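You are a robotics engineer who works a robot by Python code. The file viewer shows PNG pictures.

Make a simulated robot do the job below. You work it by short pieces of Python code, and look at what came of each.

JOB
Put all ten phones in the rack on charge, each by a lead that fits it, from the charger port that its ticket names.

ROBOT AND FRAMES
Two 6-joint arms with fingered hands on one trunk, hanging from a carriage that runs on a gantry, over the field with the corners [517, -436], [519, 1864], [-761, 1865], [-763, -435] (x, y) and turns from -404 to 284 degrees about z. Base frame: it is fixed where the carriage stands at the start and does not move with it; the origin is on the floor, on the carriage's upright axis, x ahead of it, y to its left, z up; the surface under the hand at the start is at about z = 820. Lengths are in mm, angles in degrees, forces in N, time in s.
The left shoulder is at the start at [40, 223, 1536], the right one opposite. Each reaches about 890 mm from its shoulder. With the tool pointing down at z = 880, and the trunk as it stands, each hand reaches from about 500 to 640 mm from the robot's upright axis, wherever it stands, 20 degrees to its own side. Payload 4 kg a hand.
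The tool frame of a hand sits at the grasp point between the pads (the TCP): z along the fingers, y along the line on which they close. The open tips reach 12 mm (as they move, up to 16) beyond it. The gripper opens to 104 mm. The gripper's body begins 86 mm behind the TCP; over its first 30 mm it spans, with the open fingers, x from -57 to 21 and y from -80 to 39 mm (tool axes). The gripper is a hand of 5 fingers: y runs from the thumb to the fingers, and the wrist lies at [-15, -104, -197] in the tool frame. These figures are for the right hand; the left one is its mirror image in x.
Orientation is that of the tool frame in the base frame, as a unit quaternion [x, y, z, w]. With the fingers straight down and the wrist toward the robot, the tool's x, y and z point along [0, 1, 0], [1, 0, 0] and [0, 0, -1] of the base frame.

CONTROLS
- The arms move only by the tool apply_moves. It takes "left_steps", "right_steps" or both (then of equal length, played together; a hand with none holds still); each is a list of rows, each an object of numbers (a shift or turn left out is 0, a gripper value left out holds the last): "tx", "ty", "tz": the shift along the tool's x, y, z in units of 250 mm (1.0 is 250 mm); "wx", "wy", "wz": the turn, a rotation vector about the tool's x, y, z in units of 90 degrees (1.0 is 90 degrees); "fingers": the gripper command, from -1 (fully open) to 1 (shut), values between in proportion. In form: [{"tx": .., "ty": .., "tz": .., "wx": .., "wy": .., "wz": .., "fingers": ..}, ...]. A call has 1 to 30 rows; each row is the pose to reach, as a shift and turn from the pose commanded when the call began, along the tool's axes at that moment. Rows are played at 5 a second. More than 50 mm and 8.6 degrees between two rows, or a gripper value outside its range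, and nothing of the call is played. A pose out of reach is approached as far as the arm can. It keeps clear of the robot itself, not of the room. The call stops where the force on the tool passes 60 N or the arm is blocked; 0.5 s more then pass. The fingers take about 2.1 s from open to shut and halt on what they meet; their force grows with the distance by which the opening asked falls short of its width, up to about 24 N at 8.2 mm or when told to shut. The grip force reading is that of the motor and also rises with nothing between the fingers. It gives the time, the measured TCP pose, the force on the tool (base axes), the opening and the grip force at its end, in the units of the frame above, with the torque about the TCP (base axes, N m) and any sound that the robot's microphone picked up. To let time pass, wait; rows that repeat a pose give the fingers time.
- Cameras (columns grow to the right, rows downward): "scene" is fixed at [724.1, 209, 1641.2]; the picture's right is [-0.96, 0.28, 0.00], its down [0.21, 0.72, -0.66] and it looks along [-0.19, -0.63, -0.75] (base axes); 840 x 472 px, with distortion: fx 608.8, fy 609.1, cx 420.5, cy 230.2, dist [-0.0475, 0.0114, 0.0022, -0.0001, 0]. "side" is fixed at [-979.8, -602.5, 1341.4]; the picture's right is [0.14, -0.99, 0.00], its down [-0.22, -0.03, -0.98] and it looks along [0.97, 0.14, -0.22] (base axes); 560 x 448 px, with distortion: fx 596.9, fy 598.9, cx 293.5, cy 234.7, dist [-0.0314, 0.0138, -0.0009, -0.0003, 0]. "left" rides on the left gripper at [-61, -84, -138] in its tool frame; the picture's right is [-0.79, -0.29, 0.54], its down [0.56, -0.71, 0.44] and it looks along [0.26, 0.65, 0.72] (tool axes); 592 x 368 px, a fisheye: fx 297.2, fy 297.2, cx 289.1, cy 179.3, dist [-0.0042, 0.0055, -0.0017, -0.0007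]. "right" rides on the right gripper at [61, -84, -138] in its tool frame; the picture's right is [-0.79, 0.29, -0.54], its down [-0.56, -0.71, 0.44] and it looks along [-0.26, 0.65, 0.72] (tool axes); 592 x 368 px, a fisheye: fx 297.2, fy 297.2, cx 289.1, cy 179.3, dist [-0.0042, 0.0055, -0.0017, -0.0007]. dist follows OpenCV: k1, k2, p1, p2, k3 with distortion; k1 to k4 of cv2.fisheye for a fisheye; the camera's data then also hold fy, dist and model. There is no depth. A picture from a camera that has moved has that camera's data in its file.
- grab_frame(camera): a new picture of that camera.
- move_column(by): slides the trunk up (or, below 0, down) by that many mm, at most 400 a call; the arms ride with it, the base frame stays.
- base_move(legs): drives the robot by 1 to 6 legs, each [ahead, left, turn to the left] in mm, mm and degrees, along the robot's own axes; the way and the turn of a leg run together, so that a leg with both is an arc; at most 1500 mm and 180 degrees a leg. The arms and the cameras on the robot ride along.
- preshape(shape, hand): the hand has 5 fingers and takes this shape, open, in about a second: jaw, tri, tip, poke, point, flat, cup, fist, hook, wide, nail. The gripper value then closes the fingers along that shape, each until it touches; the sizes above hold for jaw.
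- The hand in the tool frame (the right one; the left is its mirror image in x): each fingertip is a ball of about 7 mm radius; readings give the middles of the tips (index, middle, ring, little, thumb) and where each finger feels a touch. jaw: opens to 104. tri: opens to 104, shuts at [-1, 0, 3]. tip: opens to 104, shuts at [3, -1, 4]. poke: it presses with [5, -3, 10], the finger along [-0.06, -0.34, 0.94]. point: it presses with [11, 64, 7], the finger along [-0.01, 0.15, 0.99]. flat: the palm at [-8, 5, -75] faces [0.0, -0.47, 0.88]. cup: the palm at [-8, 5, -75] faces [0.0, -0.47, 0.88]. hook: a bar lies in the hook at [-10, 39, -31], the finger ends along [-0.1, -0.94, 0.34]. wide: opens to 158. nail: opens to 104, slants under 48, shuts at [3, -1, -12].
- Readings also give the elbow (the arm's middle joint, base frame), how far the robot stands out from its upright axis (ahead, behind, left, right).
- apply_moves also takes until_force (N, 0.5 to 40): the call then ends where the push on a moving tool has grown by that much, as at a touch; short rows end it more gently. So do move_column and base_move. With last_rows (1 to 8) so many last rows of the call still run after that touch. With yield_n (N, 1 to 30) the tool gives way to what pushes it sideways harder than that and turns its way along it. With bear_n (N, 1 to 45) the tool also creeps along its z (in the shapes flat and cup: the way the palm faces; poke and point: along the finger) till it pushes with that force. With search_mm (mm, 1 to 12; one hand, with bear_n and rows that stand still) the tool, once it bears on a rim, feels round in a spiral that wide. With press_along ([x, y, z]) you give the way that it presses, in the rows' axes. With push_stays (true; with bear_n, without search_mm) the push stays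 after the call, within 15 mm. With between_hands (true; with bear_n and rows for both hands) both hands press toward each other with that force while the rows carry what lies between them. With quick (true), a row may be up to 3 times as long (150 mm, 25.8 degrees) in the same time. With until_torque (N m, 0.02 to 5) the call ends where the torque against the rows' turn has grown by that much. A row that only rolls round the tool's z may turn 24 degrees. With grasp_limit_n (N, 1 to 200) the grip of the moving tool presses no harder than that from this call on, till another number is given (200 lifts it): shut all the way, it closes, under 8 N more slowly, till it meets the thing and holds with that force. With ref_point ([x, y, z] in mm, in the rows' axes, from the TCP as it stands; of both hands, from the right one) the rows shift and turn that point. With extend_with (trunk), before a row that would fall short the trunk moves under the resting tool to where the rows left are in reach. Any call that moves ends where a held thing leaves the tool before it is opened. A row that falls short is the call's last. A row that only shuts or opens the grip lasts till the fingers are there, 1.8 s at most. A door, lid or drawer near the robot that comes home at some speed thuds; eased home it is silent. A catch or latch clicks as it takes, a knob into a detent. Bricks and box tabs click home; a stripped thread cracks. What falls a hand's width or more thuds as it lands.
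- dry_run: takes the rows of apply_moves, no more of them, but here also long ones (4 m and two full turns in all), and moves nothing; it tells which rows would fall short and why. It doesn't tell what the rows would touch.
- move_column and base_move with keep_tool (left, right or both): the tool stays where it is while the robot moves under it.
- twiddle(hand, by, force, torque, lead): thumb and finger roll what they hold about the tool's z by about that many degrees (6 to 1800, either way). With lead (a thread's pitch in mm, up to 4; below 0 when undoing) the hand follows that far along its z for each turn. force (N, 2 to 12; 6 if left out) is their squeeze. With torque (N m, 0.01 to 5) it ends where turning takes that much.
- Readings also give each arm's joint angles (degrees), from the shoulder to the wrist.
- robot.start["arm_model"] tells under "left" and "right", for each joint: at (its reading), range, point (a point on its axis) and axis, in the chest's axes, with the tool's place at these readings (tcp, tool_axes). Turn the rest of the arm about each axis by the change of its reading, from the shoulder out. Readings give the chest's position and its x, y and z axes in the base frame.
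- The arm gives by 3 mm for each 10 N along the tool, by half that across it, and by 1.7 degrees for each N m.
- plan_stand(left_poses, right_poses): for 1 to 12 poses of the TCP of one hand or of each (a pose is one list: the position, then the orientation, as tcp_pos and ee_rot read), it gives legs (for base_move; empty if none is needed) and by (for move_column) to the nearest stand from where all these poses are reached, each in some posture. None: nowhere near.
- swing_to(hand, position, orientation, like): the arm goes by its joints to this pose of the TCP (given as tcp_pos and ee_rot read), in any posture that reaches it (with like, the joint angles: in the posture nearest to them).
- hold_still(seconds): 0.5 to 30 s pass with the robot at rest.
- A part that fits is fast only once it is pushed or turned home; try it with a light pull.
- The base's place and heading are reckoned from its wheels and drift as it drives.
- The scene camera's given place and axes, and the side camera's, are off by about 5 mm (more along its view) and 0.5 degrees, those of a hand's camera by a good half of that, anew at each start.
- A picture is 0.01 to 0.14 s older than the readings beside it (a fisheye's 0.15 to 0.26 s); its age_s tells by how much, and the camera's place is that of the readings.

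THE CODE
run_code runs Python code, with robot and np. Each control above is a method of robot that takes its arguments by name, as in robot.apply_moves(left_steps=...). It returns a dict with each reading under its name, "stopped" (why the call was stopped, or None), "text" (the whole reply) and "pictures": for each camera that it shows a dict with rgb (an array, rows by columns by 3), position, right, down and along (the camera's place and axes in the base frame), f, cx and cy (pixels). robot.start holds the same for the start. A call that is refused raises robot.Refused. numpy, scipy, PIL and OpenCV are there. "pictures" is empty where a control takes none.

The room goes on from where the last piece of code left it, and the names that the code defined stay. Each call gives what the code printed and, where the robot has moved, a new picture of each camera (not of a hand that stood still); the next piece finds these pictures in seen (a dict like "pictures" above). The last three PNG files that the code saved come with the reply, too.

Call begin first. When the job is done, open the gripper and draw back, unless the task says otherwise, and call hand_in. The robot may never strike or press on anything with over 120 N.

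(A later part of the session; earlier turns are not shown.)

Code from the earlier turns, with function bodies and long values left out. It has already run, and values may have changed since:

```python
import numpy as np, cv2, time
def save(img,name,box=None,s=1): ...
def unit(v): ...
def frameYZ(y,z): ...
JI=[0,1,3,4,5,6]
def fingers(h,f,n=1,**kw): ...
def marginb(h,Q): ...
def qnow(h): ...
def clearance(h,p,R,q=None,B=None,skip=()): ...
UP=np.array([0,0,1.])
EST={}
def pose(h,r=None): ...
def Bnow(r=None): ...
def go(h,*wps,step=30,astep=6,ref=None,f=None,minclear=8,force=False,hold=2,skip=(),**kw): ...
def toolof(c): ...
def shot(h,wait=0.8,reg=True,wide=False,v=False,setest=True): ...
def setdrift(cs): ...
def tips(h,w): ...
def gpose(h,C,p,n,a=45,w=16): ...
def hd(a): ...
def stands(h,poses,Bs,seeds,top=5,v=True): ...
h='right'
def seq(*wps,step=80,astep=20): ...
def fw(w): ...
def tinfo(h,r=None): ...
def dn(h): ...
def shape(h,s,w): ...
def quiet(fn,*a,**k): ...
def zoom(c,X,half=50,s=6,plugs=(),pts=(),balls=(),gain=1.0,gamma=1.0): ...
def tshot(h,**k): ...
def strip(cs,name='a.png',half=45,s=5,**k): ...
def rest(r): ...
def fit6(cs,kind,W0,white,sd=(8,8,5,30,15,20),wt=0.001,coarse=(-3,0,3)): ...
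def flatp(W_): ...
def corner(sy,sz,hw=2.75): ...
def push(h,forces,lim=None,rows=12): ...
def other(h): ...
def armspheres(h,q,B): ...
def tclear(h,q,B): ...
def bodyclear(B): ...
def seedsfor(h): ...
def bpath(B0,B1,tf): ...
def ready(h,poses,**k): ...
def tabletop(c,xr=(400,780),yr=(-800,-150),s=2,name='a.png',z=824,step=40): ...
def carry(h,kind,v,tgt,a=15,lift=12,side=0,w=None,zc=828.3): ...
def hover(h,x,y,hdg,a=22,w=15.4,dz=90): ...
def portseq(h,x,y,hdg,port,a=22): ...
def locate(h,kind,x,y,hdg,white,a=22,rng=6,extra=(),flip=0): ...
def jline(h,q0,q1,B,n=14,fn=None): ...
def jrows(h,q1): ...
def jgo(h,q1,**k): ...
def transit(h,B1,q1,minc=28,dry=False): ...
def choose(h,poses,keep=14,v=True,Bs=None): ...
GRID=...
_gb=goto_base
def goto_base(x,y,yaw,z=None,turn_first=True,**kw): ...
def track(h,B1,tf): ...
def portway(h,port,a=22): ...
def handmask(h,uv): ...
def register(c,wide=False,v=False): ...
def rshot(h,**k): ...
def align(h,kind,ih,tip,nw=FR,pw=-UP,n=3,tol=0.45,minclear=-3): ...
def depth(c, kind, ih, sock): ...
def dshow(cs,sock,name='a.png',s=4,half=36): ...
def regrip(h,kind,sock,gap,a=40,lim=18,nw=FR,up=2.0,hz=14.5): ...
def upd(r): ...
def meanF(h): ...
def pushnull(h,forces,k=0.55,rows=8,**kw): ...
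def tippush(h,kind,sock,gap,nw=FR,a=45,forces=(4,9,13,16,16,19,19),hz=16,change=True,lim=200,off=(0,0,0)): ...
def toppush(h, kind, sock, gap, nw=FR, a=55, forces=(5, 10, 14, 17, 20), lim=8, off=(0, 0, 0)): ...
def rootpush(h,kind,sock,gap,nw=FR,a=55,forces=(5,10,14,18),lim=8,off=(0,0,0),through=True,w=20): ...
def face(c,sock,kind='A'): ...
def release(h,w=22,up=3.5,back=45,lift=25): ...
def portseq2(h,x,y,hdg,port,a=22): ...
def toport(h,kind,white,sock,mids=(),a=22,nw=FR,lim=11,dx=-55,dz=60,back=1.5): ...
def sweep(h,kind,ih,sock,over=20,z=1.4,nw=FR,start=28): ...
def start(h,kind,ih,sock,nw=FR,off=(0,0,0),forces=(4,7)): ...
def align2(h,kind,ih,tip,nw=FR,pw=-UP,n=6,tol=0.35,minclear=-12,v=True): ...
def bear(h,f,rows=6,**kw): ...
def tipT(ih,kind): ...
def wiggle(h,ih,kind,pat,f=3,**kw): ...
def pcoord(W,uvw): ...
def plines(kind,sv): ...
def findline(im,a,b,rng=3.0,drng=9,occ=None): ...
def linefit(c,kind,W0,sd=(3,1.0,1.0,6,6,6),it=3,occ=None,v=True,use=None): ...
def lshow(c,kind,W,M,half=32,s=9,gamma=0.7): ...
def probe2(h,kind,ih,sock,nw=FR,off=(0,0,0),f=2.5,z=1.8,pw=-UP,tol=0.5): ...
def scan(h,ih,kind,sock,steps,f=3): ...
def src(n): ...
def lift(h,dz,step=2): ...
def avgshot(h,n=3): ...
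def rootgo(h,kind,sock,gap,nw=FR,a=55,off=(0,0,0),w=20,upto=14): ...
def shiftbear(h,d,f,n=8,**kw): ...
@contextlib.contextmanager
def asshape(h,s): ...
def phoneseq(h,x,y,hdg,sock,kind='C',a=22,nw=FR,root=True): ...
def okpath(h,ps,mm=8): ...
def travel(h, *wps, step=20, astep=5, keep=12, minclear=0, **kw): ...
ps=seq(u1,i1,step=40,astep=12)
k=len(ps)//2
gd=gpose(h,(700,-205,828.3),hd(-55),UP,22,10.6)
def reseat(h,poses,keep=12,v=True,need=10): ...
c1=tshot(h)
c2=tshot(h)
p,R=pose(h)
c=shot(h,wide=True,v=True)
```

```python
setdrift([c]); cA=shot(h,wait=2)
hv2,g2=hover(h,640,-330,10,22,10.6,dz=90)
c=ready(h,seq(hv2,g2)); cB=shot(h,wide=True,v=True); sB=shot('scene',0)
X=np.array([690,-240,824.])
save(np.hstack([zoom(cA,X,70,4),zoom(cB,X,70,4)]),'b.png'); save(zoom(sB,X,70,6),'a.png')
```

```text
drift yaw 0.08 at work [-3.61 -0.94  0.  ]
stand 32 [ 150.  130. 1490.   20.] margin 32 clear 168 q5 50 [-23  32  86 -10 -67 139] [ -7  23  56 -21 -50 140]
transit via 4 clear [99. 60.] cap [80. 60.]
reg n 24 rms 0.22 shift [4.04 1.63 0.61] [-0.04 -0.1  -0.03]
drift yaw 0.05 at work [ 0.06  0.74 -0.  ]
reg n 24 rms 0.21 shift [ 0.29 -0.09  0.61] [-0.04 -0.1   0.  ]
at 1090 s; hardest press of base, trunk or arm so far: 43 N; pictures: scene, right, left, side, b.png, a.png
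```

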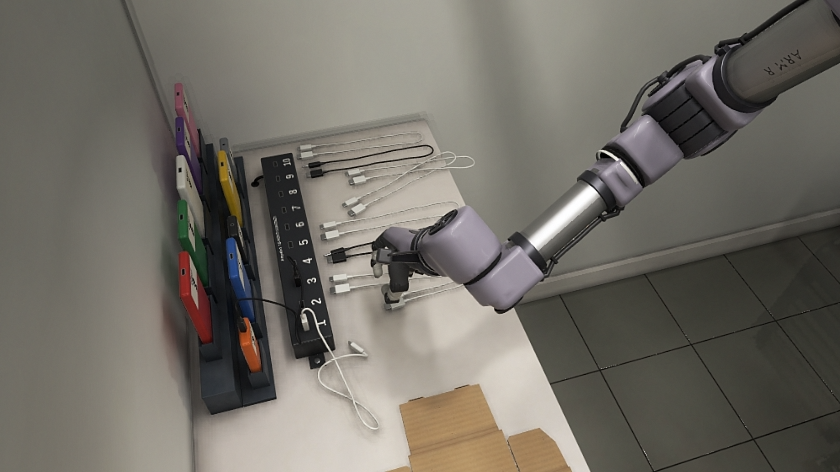

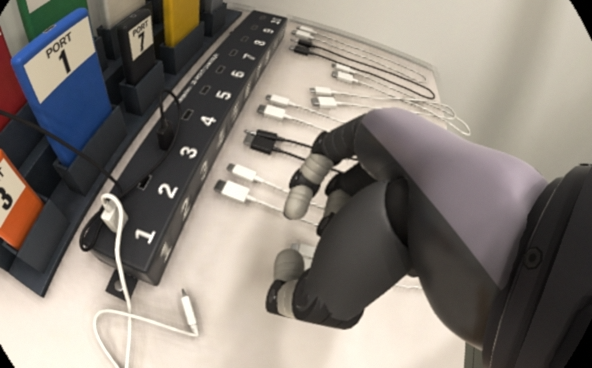

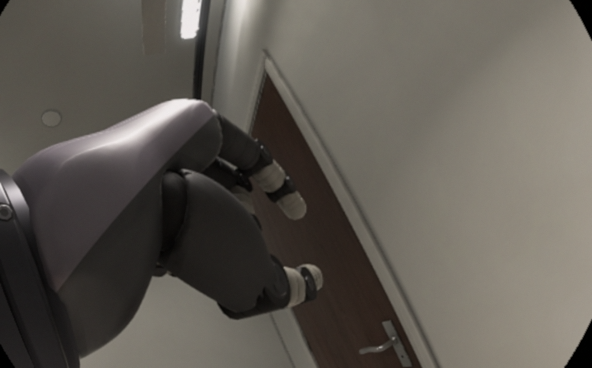

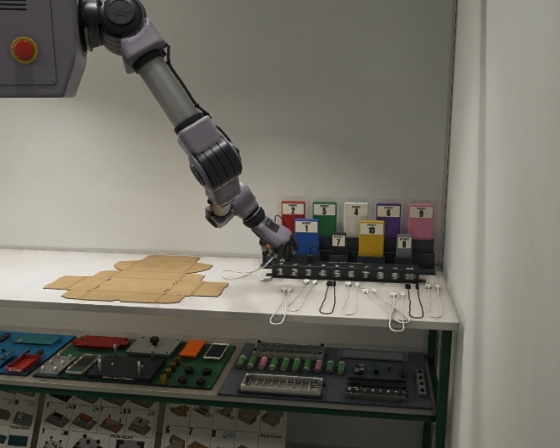

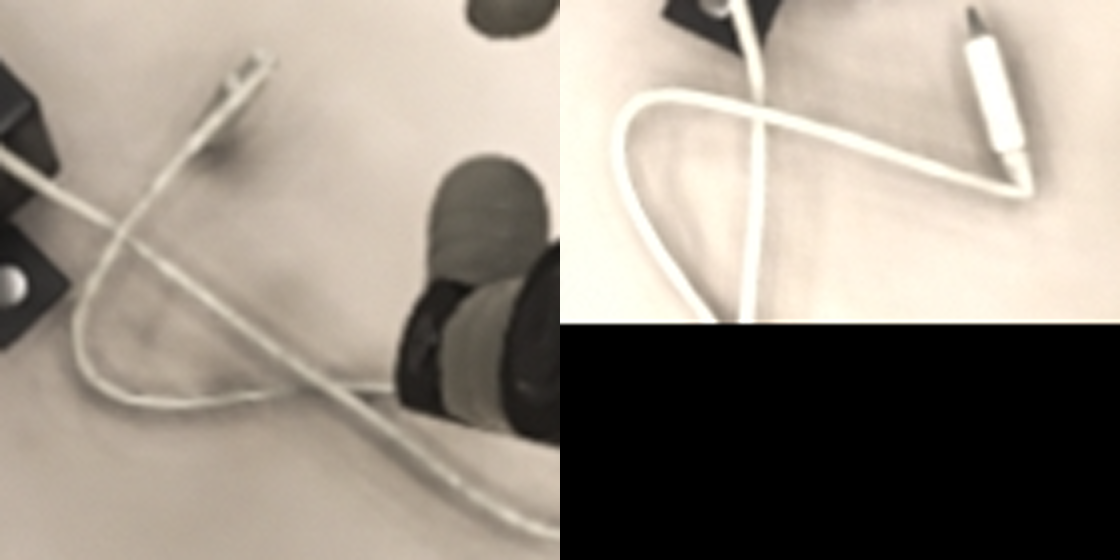

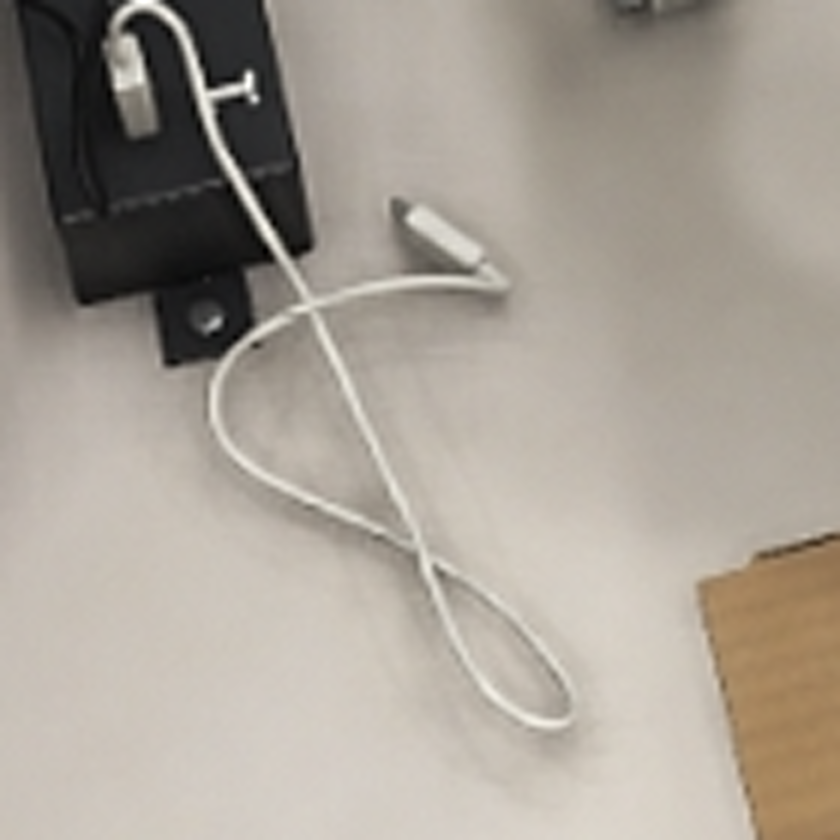

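```python
cC=shot(h,wait=3); sC=shot('scene',0)
print(src('fit6')); print(src('tri'))
X=np.array([685,-280,826.])
save(np.hstack([zoom(cB,X,36,6,gamma=2),zoom(cC,X,36,6,gamma=2),zoom(sC,X,27,8,gamma=1.5)]),'b.png'); tabletop(sC,(600,780),(-360,-120),3.5)
```

```text
#57 def fit6(cs,kind,W0,white,sd=(8,8,5,30,15,20),wt=0.001,coarse=(-3,0,3)):
    sd=np.array(sd,float); occs=[fingerocc(c,c['hand'],c.get('ft',ST['r'][c['hand']+'_fingertips'])) if c.get('hand') else None for c in cs]
    f=lambda x,sig:-np.mean([escore(c,kind,*pert(W0,x),sig,white,o) for c,o in zip(cs,occs)])+wt*np.sum((x/sd)**2)
    v=min([np.array([a_,b_,n_,0,0,c_]) for a_ in coarse for b_ in coarse for n_ in (-3,0,3) for c_ in (-8,0,8)],key=lambda x:f(x,1.5)); st=np.array([1.5,1.5,1.5,15,6,5.])
    for sig in (1.2,0.6,0.6):
        s=minimize(f,v,args=(sig,),method='Nelder-Mead',options=dict(initial_simplex=np.vstack([v,v+np.diag(st)]),xatol=0.05,fatol=1e-5,maxfev=350)); v=s.x; st=st*0.6
    W_=pert(W0,v); print('fit',kind,'C',W_[0],'hdg',round(np.degrees(np.arctan2(W_[1][1],W_[1][0])),1),'pitch',round(np.degrees(np.arcsin(W_[1][2])),1),'roll',round(np.degrees(np.arcsin(np.cross(W_[2],W_[1])[2])),1),'score',round(-s.fun,3))
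    return W_

#2 def tri(obs):
    A=np.zeros((3,3)); b=np.zeros(3)
    for c,uv in obs:
        d=ray(c,uv); M=np.eye(3)-np.outer(d,d); A+=M; b+=M@c['position']
    X=np.linalg.solve(A,b)
    return X,[float(np.round(np.linalg.norm(proj(c,X)-uv),1)) for c,uv in obs]
at 1093 s; hardest press of base, trunk or arm so far: 43 N; pictures: scene, side, b.png, a.png
```

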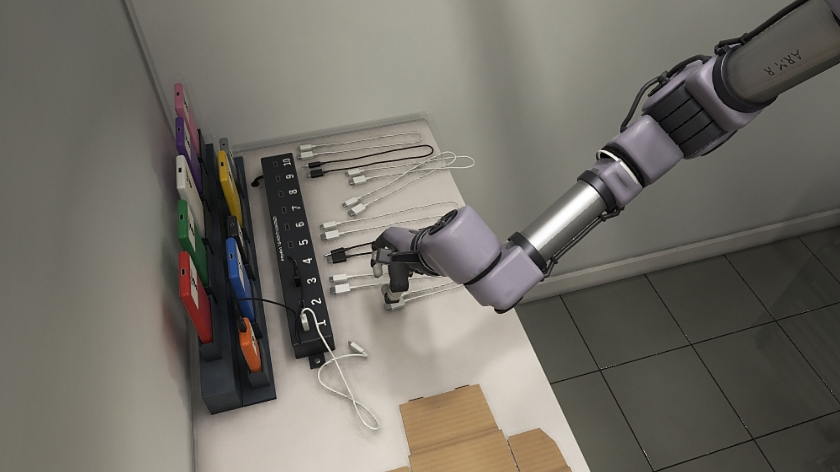

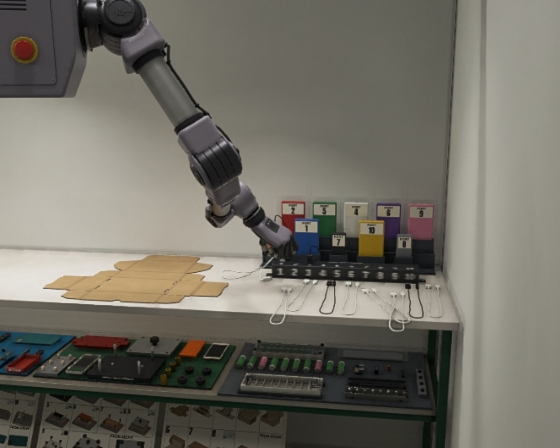

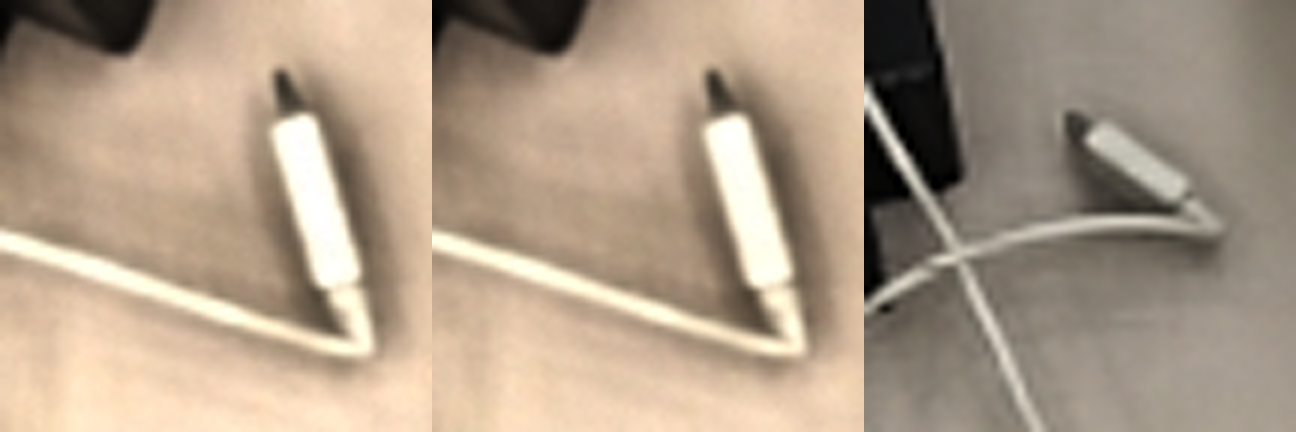

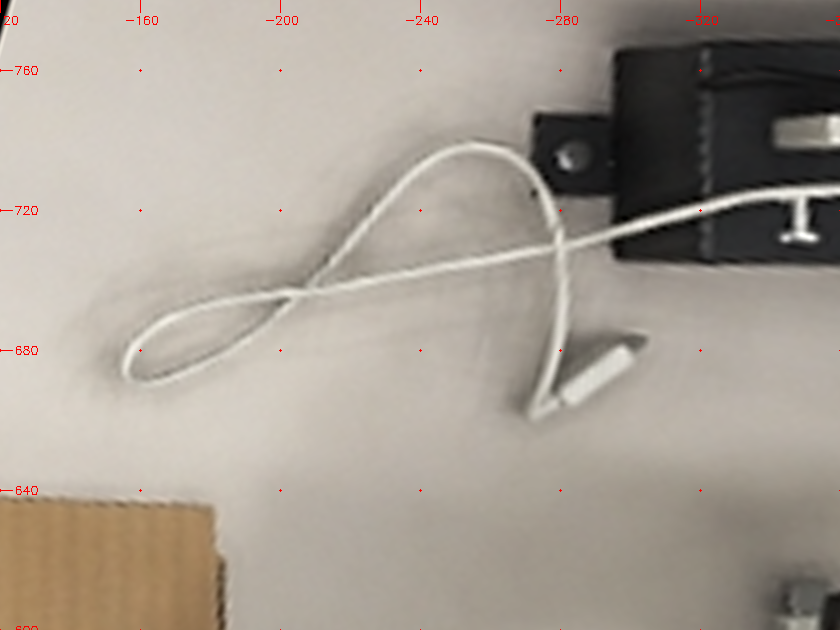

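```python
W_=fit6([cC,sC],'C',(np.array([673,-287,825.3]),hd(-57),hd(33)),True,sd=(8,8,5,15,6,15))
save(np.hstack([zoom(cC,X,36,6,[('C',*W_)],gamma=2),zoom(sC,X,27,8,[('C',*W_)],gamma=1.5)]),'b.png')
def gpose2(h,C,p,n,a=0,w=10.6,k=1.0):
    # as gpose, but (k=1) the tool's own z, not the line of the tips, sets the roll
    p=unit(p); n=unit(np.array(n,float)-p*(p@np.array(n,float)))
    z=p*np.sin(np.radians(a))-n*np.cos(np.radians(a)); y=np.cross(p,n) if h=='right' else np.cross(n,p)
    I,T=tips(h,w); d=I-T; d[2]*=(1-k); yy=unit(d); zz=unit(np.array([0,0,1.])-yy*yy[2]); G=np.stack([np.cross(yy,zz),yy,zz],1); R=frameYZ(y,z)@G.T
    return np.array(C,float)-R@((I+T)/2),R
print(tips(h,10.6),tips(h,19),src('tips'))
hdg=np.degrees(np.arctan2(W_[1][1],W_[1][0])); g=gpose2(h,[W_[0][0],W_[0][1],828.3],hd(hdg),UP,5)
print(clearance(h,*g),clearance(h,*g,skip=('table',)))
hv=(g[0]+[-10,10,110],g[1]); g2=gpose2(h,[640,-260,828.3],hd(hdg),UP,5)
out=stands(h,seq(hv,g,g2),GRID[h],seedsfor(h),v=False); out=[o for o in out if o[5][5]>0 and o[5][4]<0]
for o in out[:5]: print(round(o[0]),o[1],np.round(o[5]))
```

```text
fit C C [ 673.53 -286.74  825.83] hdg -55.5 pitch 6.7 roll -83.2 score 0.376
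(array([  6.96,  11.5 , -12.1 ]), array([  0.4, -13.4, -13. ])) (array([  7.17,  15.7 , -12.1 ]), array([  0.4, -17.6, -13. ])) #19 def tips(h,w):
    if SHAPE[h]=='tip': I=np.array([5.9+0.04*w,w/2+6.4,4.1]); T=np.array([0.4,-w/2-7.8,3.2])
    else: I=np.array([6.7+0.025*w,w/2+6.2,-12.1]); T=np.array([0.4,-w/2-8.1,-13.0])
    if h=='left': I[0]*=-1; T[0]*=-1
    return I,T

(9.1, 'table', 10) (10.2, 'charger', 10)
31 [ 200. -220. 1540.   70.] [ -28.   47.    0.   72. -108.   84.   29.]
31 [ 200. -220. 1540.   70.] [ -28.   47.    0.   72. -108.   84.   29.]
31 [ 200. -320. 1540.   80.] [ -26.   46.    0.   70. -104.   82.   35.]
31 [ 200. -320. 1540.   80.] [ -26.   46.    0.   70. -104.   82.   35.]
31 [ 150. -320. 1490.   80.] [-30.  57.   0.  71. -93.  83.  33.]
at 1093 s; hardest press of base, trunk or arm so far: 43 N; pictures: b.png
```

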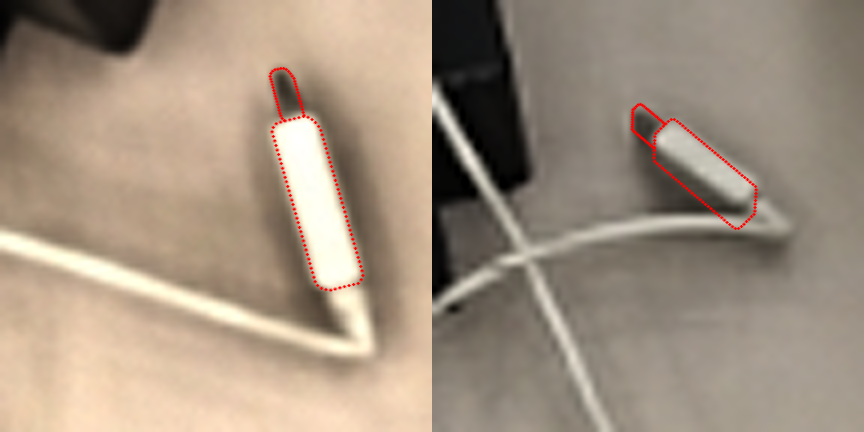

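```python
fingers(h,1.0,3,grasp_limit_n=5); tinfo(h)
g=gpose(h,[W_[0][0]+1,W_[0][1]-4,838],hd(10),UP,15,0)
travel(h,(g[0]+[0,0,60],g[1]),(g[0]+[0,0,10],g[1])); c=rshot(h); go(h,(g[0]+[0,0,8],g[1]),minclear=-5)
quiet(go,h,(g[0]+[0,0,-8],g[1]),step=1.5,until_force=1.2,minclear=-9); c1=rshot(h); print(c1['tips']); tinfo(h)
d=hd(-145); R=pose(h)[1]
rows=[dict(zip(('tx','ty','tz'),map(float,R.T@d*s_/250))) for s_ in np.arange(1.5,31,1.5)]
upd(robot.apply_moves(right_steps=rows,bear_n=1.5,press_along=dn(h))); EST[h]=None; c2=rshot(h); print(c2['tips']); tinfo(h)
lift(h,30,6); p,R=pose(h); go(h,(p+[-25,0,15],R)); c3=rshot(h); strip([c,c1,c2],half=55,s=3); tabletop(c3,(600,740),(-360,-200),4,name='b.png')
```

```text
r w 0.0 g 5.0 F [-0.01, -0.18, -0.05] I [5.9, 1.7, -12.2] T [-0.4, -8.4, -13.4] touch None [] 
stay 37
[array([ 676.75, -291.98,  839.1 ]), array([ 672.46, -282.4 ,  839.65])]
r w 0.0 g 4.6 F [0.22, 0.1, 0.42] I [5.9, 1.7, -12.2] T [-0.3, -6.6, -14.0] touch None [] 
[array([ 653.33, -312.07,  832.63]), array([ 649.04, -302.49,  833.18])]
r w 0.0 g 5.2 F [0.04, 0.2, 0.24] I [5.9, 1.7, -12.2] T [-0.3, -6.6, -14.0] touch None []
at 1109 s; hardest press of base, trunk or arm so far: 43 N; pictures: scene, right, side, a.png, b.png
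```

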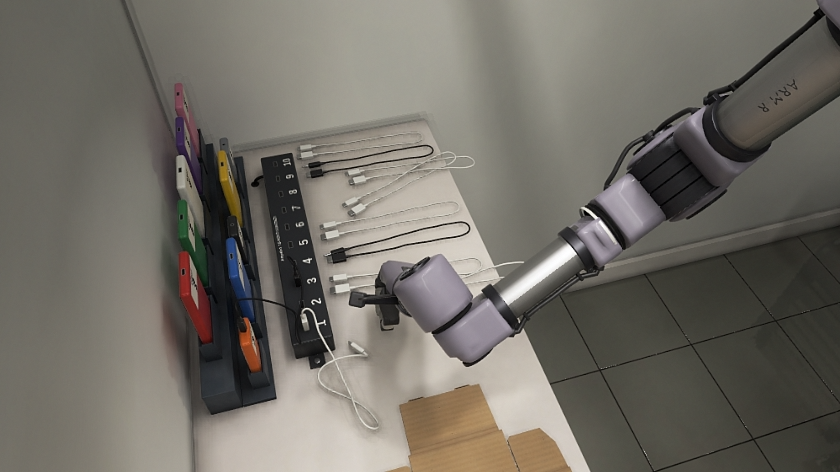

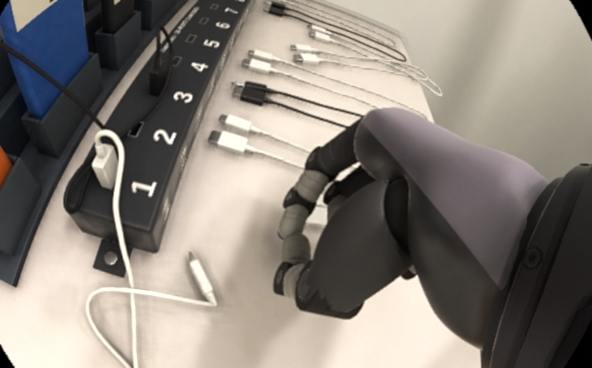

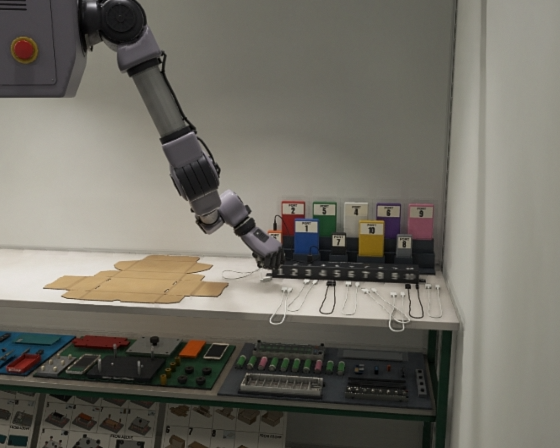

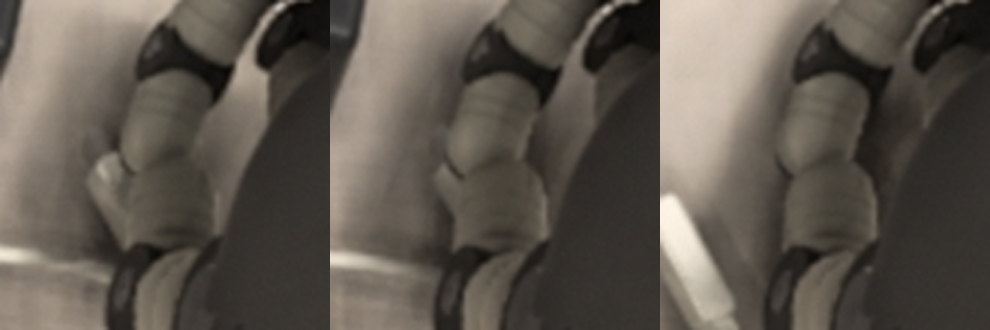

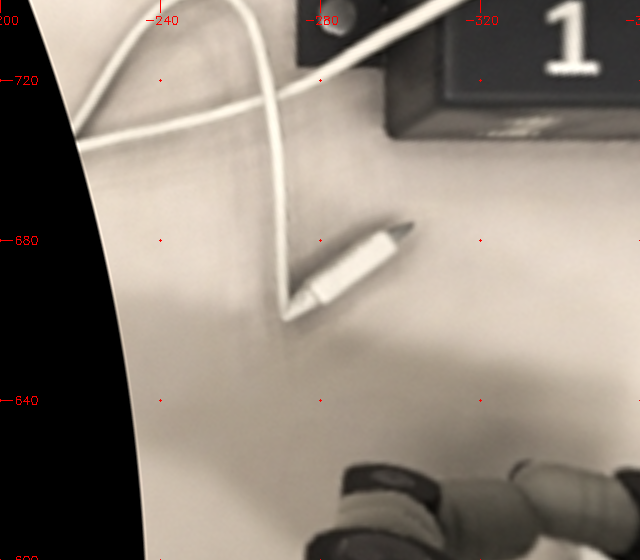

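```python
go(h,(g[0]+[0,0,14],g[1]),step=15,minclear=-5); c=rshot(h); go(h,(g[0]+[0,0,1],g[1]),step=4,minclear=-5)
bear(h,2.2,10); c1=rshot(h); print(c1['tips']); tinfo(h)
d=hd(-145); R=pose(h)[1]
rows=[dict(zip(('tx','ty','tz'),map(float,R.T@d*s_/250))) for s_ in np.arange(1,29,1.0)]
upd(robot.apply_moves(right_steps=rows,bear_n=2.2,press_along=dn(h))); EST[h]=None; c2=rshot(h); print(c2['tips']); tinfo(h)
lift(h,30,6); p,R=pose(h); go(h,(p+[-25,0,15],R)); c3=rshot(h); strip([c,c1,c2],half=55,s=3); tabletop(c3,(600,740),(-360,-200),4,name='b.png')
```

```text
[array([ 674.77, -291.63,  838.41]), array([ 670.47, -282.05,  839.02])]
r w 0.0 g 4.6 F [-0.53, 0.61, 3.17] I [5.9, 1.7, -12.2] T [-0.3, -6.6, -14.0] touch None [] 
[array([ 653.53, -309.4 ,  828.16]), array([ 649.23, -299.83,  828.77])]
r w 0.0 g 4.4 F [0.71, 0.92, 3.05] I [5.9, 1.7, -12.2] T [-0.3, -6.6, -14.0] touch None []
at 1125 s; hardest press of base, trunk or arm so far: 43 N; pictures: scene, right, side, a.png, b.png
```

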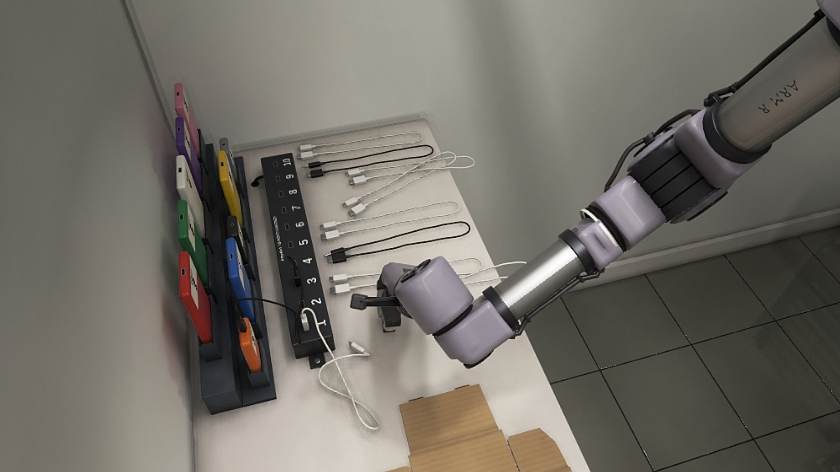

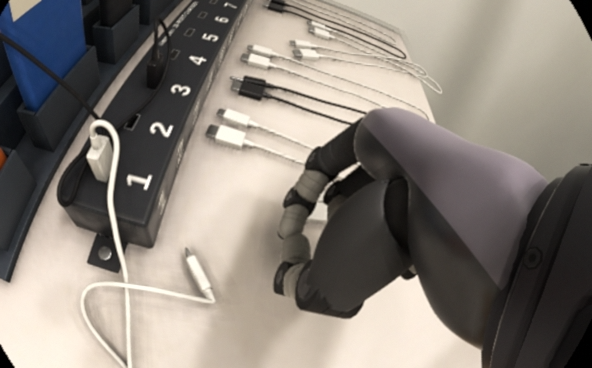

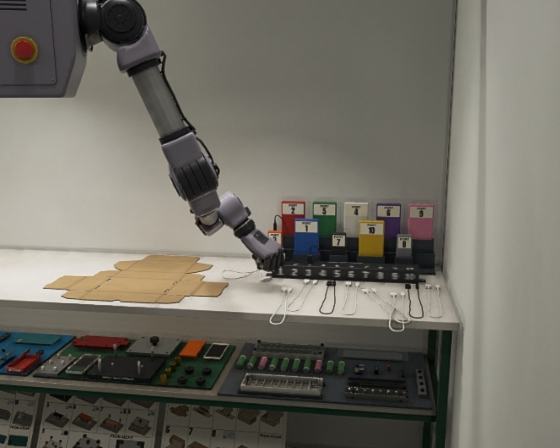

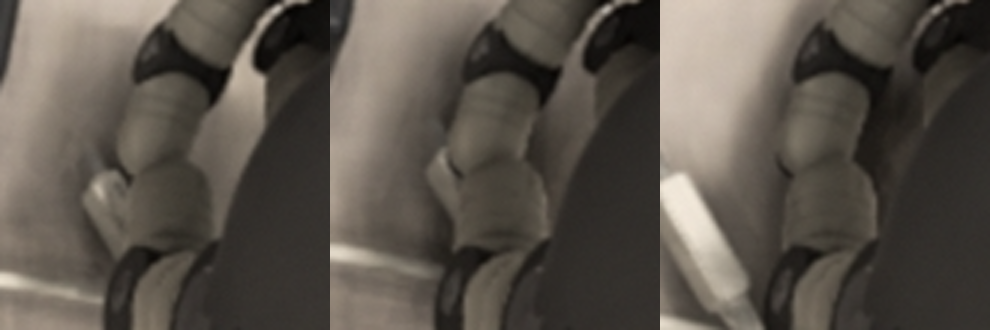

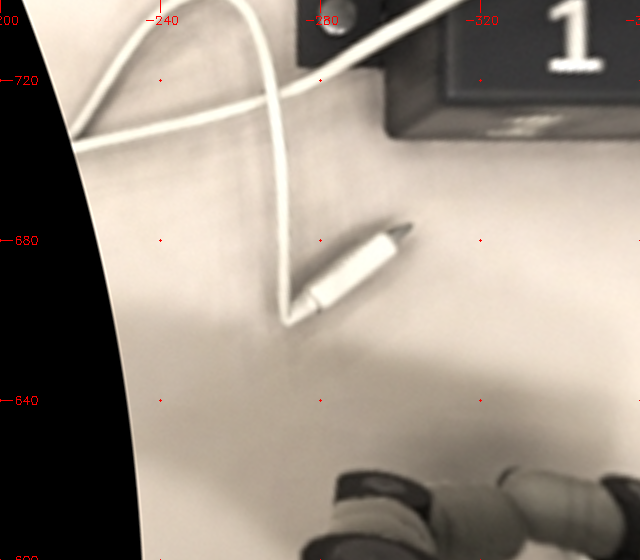

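```python
W_=fit6([c3,shot('scene',0)],'C',W_,True,sd=(4,4,3,10,4,8),coarse=(-1,1))
hdg=np.degrees(np.arctan2(W_[1][1],W_[1][0])); g=gpose(h,[W_[0][0],W_[0][1],829],hd(hdg),UP,10,6)
hv=(g[0]+[-10,10,100],g[1]); g2=gpose(h,[630,-270,828.3],hd(hdg),UP,5,6)
out=stands(h,seq(hv,g,g2),GRID[h],seedsfor(h),v=False); out=[o for o in out if o[5][5]>0 and o[5][4]<0]
o=out[0]; print(o[1],np.round(o[5])); lift(h,60,20); transit(h,o[1],o[5]); go(h,hv); fingers(h,fw(14),2); c=rshot(h,wide=True,v=True)
if c['n']>=5: setdrift([c])
go(h,(g[0]+[0,0,30],g[1]),minclear=0); c=rshot(h); print(c['n']); save(zoom(c,W_[0],60,5,[('C',*W_)]),'a.png')
```

```text
fit C C [ 672.11 -287.16  826.96] hdg -49.6 pitch 8.5 roll -75.2 score 0.371
[ 200. -270. 1540.   80.] [ -30.   46.    0.   70. -107.   82.   35.]
transit via 6 clear [75. 14.] cap [75. 14.]
Traceback (most recent call last):
  File "code146", line 5, in <module>
    o=out[0]; print(o[1],np.round(o[5])); lift(h,60,20); transit(h,o[1],o[5]); go(h,hv); fingers(h,fw(14),2); c=rshot(h,wide=True,v=True)
                                                         ~~~~~~~^^^^^^^^^^^^^
  File "code78", line 9, in goto_base
    if np.abs(e).max()>15: raise RuntimeError('base off %s %s'%(e,rest(r)))
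                           ^^^^^^^^^^^^^^^^^^^^^^^^^^^^^^^^^^^^^^^^^^^^^^^^
RuntimeError: base off [-18.42  -4.4    0.1   -2.79] ['hardest press of base, trunk or arm so far: 43 N', 'stops so far: 1']
at 1143 s; hardest press of base, trunk or arm so far: 43 N; pictures: scene, right, left, side
```

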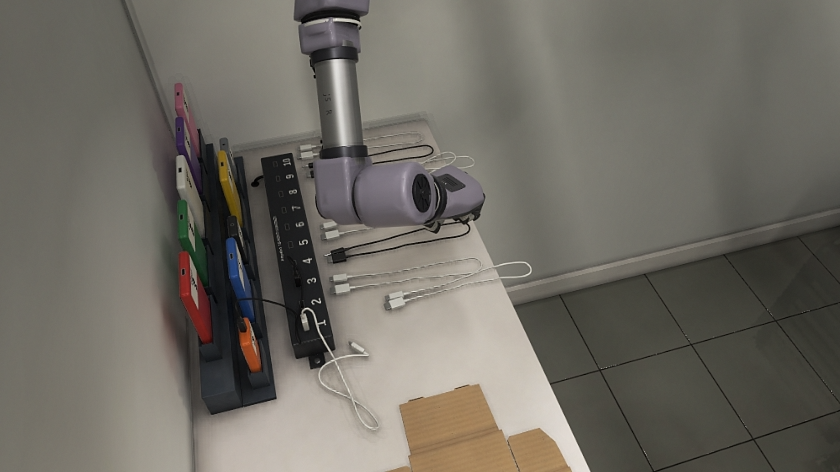

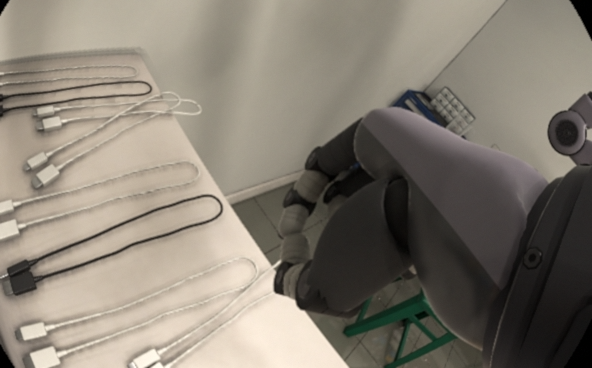

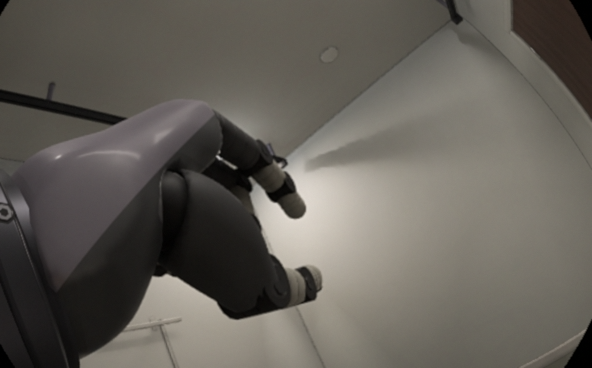

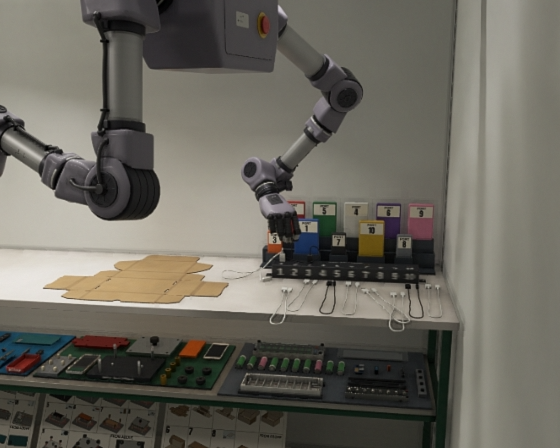

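```python
def goto_base(x,y,yaw,z=None,turn_first=True,**kw):
    assert x<=203
    for k in range(2):
        r=_gb(x,y,yaw,z,turn_first,**kw); e=Bnow()-[x,y,z if z is not None else Bnow()[2],yaw]
        if np.abs(e[:3]).max()<=12 and abs(e[3])<2: return r
        if r.get('stopped') or np.abs(e).max()>60: break
    if np.abs(e).max()>15: raise RuntimeError('base off %s %s %s'%(e,r.get('stopped'),rest(r)))
    return r
transit(h,o[1],o[5]); go(h,hv); fingers(h,fw(14),2); c=rshot(h,wide=True,v=True)
if c['n']>=5: setdrift([c])
go(h,(g[0]+[0,0,30],g[1]),minclear=0); c=rshot(h); print(c['n']); save(zoom(c,W_[0],60,5,[('C',*W_)]),'a.png')
```

```text
transit via 0 clear [75. 14.] cap [75. 14.]
reg n 4 rms 0.07 shift [-0.43 -1.77 -0.44] [-0.24  0.01  0.04]
3
at 1151 s; hardest press of base, trunk or arm so far: 43 N; pictures: scene, right, left, side, a.png
```

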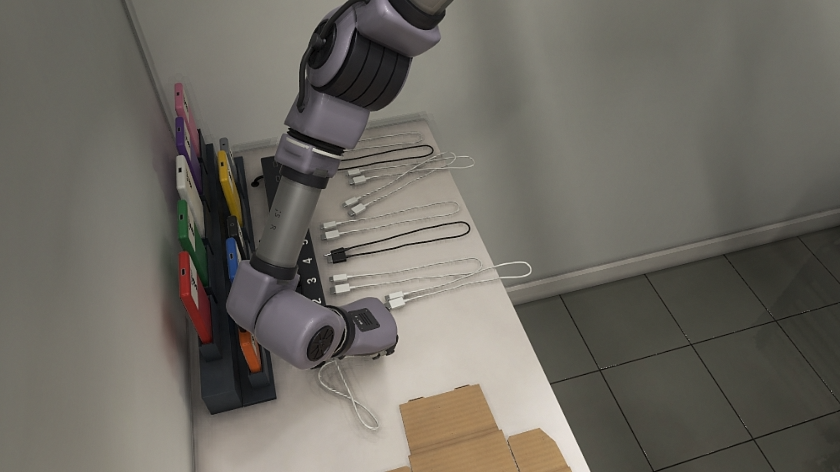

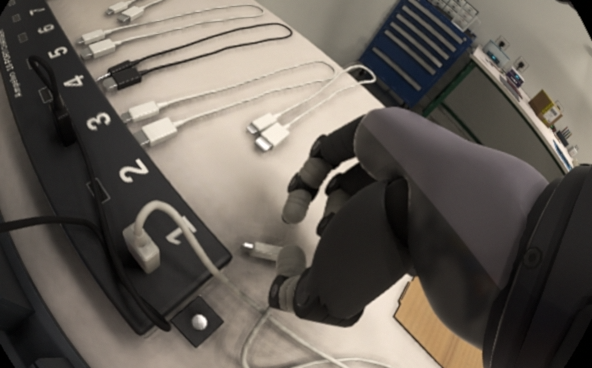

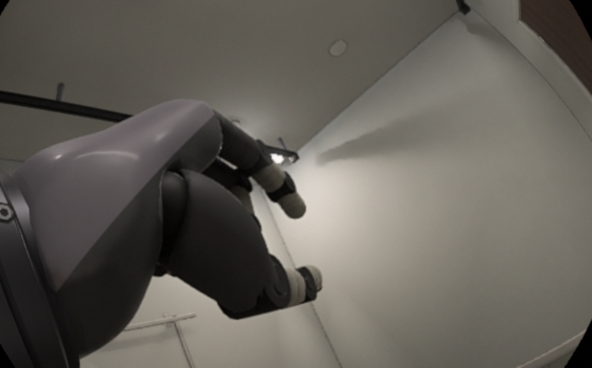

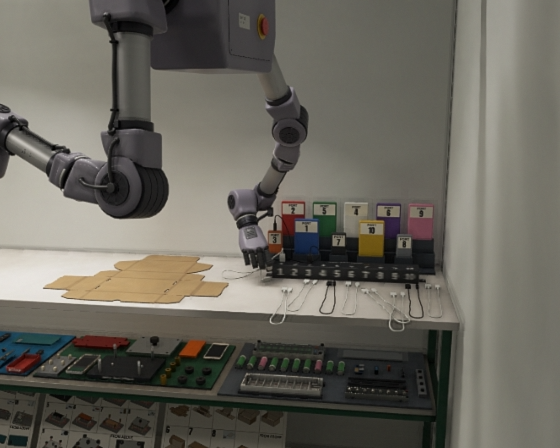

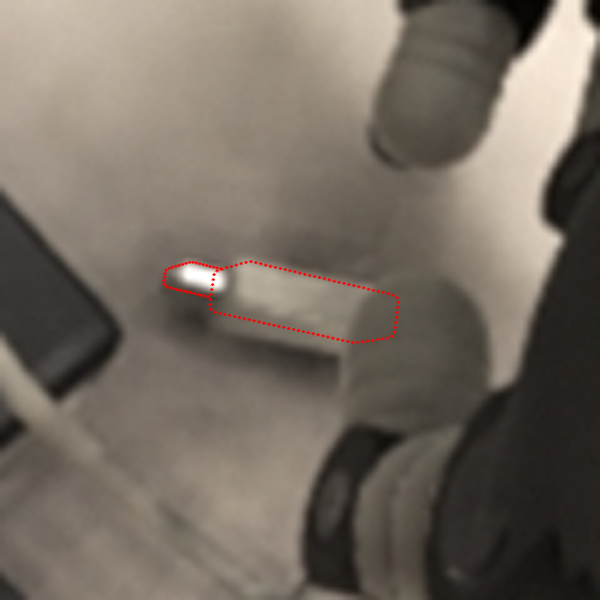

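```python
go(h,(g[0]+[0,0,14],g[1]),step=6,minclear=-3); c=rshot(h); r=go(h,(g[0]+[0,0,1.5],g[1]),step=2,until_force=3,minclear=-6); c1=rshot(h); print(c1['tips'],c1['n']); tinfo(h)
fingers(h,1.0,5,grasp_limit_n=5); c2=tshot(h); lift(h,12,4); c3=tshot(h); strip([c,c1,c2,c3],half=45,s=3)
```

```text
[array([ 660.15, -295.46,  830.56]), array([ 684.28, -278.24,  831.23])] 3
r w 12.8 g 0.1 F [-0.16, 0.08, 0.56] I [7.0, 13.6, -11.6] T [0.5, -15.3, -13.0] touch None [] 
r w 2.8 g 5.3 F [-0.02, -0.14, -0.19] I [5.6, 5.9, -11.9] T [0.0, -11.6, -13.4] touch [[2.9, 2.5, -9.0], None, None, None, [3.9, -6.2, -8.7]] [] 
r w 2.8 g 5.6 F [0.29, 0.2, -0.08] I [5.6, 5.9, -11.9] T [0.0, -11.6, -13.4] touch [[2.9, 2.5, -8.8], None, None, None, [3.7, -6.0, -8.7]] []
at 1160 s; hardest press of base, trunk or arm so far: 43 N; pictures: scene, right, side, a.png
```

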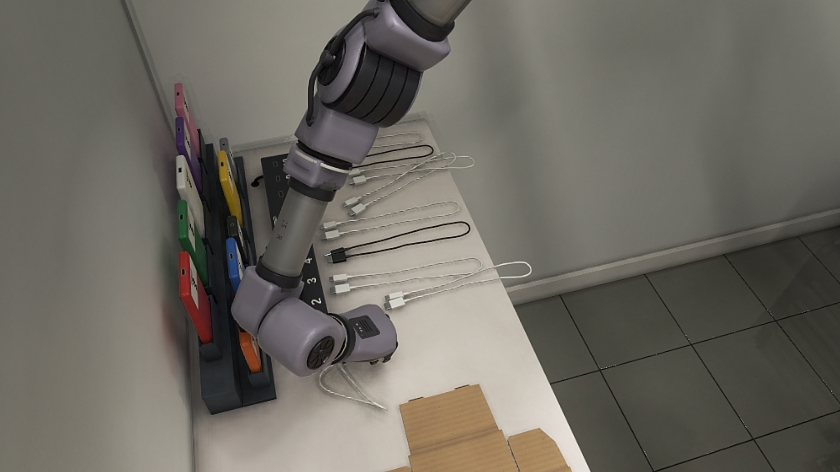

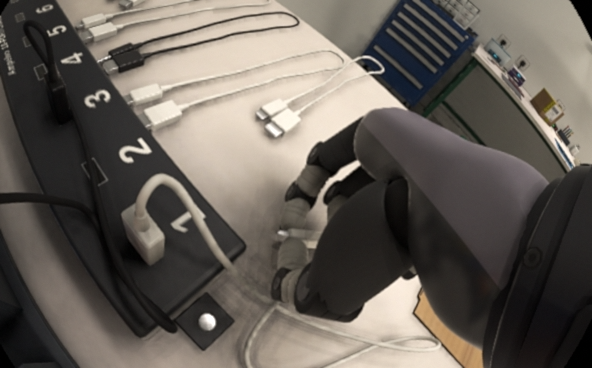

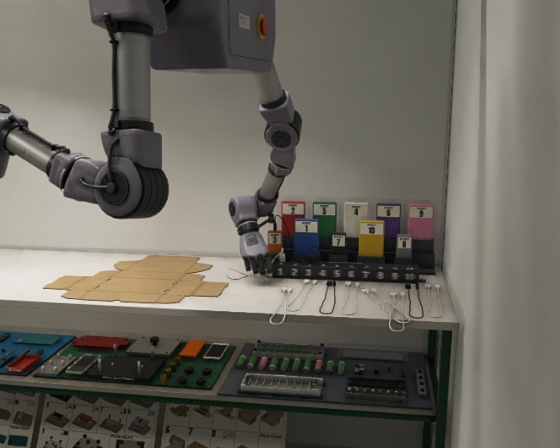

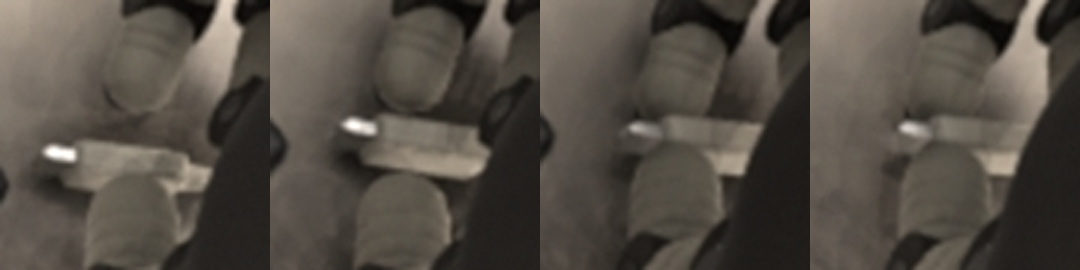

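```python
g2=gpose(h,[628,-305,831],hd(-85),UP,10,6)
travel(h,(g2[0]+[0,0,12],g2[1]),step=10,astep=4,minclear=-3); c=rshot(h)
go(h,(g2[0]+[0,0,-1],g2[1]),step=2,minclear=-6); c1=rshot(h); tinfo(h); print(c1['tips'],c1['n'])
p,R=pose(h); d=hd(-175)
go(h,(p+d*7+[0,0,-0.5],R),step=1.5,minclear=-6); c2=tshot(h)
p,R=pose(h); go(h,(p+d*7+[0,0,2],R),step=1.5,f=fw(19),minclear=-6); fingers(h,fw(19),3); c3=tshot(h); lift(h,30,6); c4=rshot(h); strip([c1,c2,c3,c4],half=45,s=3)
```

```text
stay 36
r w 2.7 g 5.1 F [0.2, -0.2, -0.04] I [5.6, 5.9, -11.9] T [0.0, -11.6, -13.4] touch [[3.5, 2.6, -9.8], None, None, None, [3.1, -6.2, -10.7]] [] 
[array([ 620.6 , -303.87,  828.02]), array([ 638.95, -302.21,  828.68])] 0
r w 3.0 g 5.4 F [0.87, 0.43, 2.51] I [5.6, 5.9, -11.9] T [0.0, -11.6, -13.4] touch [[4.3, 2.2, -10.0], None, None, None, [0.7, -6.4, -8.7]] [] 
r w 19.3 g 0.0 F [-0.07, -0.05, -0.01] I [7.3, 16.5, -12.0] T [0.8, -18.3, -12.5] touch None []
at 1174 s; hardest press of base, trunk or arm so far: 43 N; pictures: scene, right, side, a.png
```

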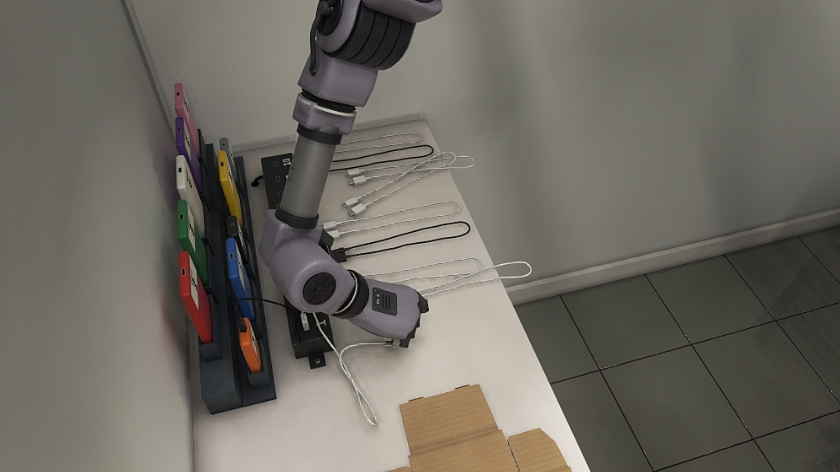

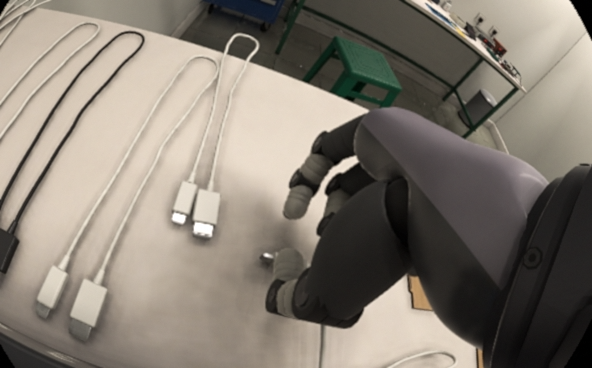

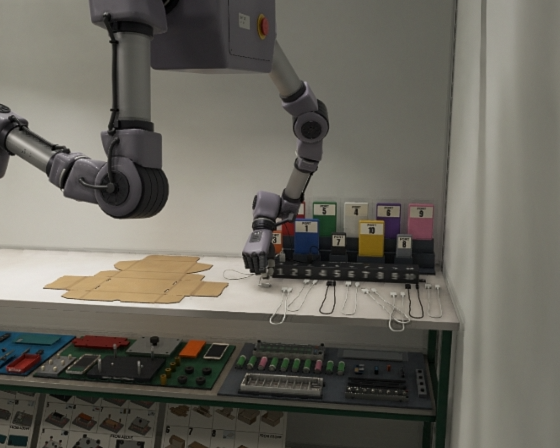

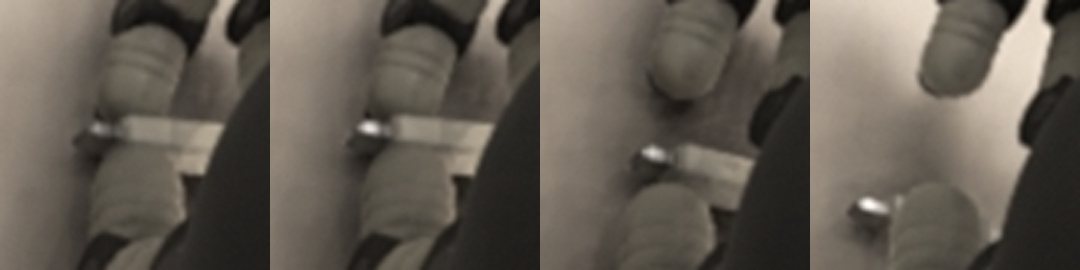

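```python
p,R=pose(h); go(h,(p+[0,25,45],R)); shape(h,'tip',30); c=shot(h); EST[h]=toolof(c); sC=shot('scene',0)
W_=fit6([c],'C',(np.array([620,-297,825.3]),hd(-88),hd(2)),True,sd=(10,10,10,8,3,15),coarse=(-8,-4,0,4,8))
save(np.hstack([zoom(c,W_[0],45,6,[('C',*W_)],gamma=1.5),zoom(sC,W_[0],27,10,[('C',*W_)],gamma=1.5)]),'b.png')
```

```text
fit C C [ 616.74 -291.88  828.97] hdg -92.8 pitch -6.8 roll -71.9 score 0.435
at 1179 s; hardest press of base, trunk or arm so far: 43 N; pictures: scene, right, side, b.png
```

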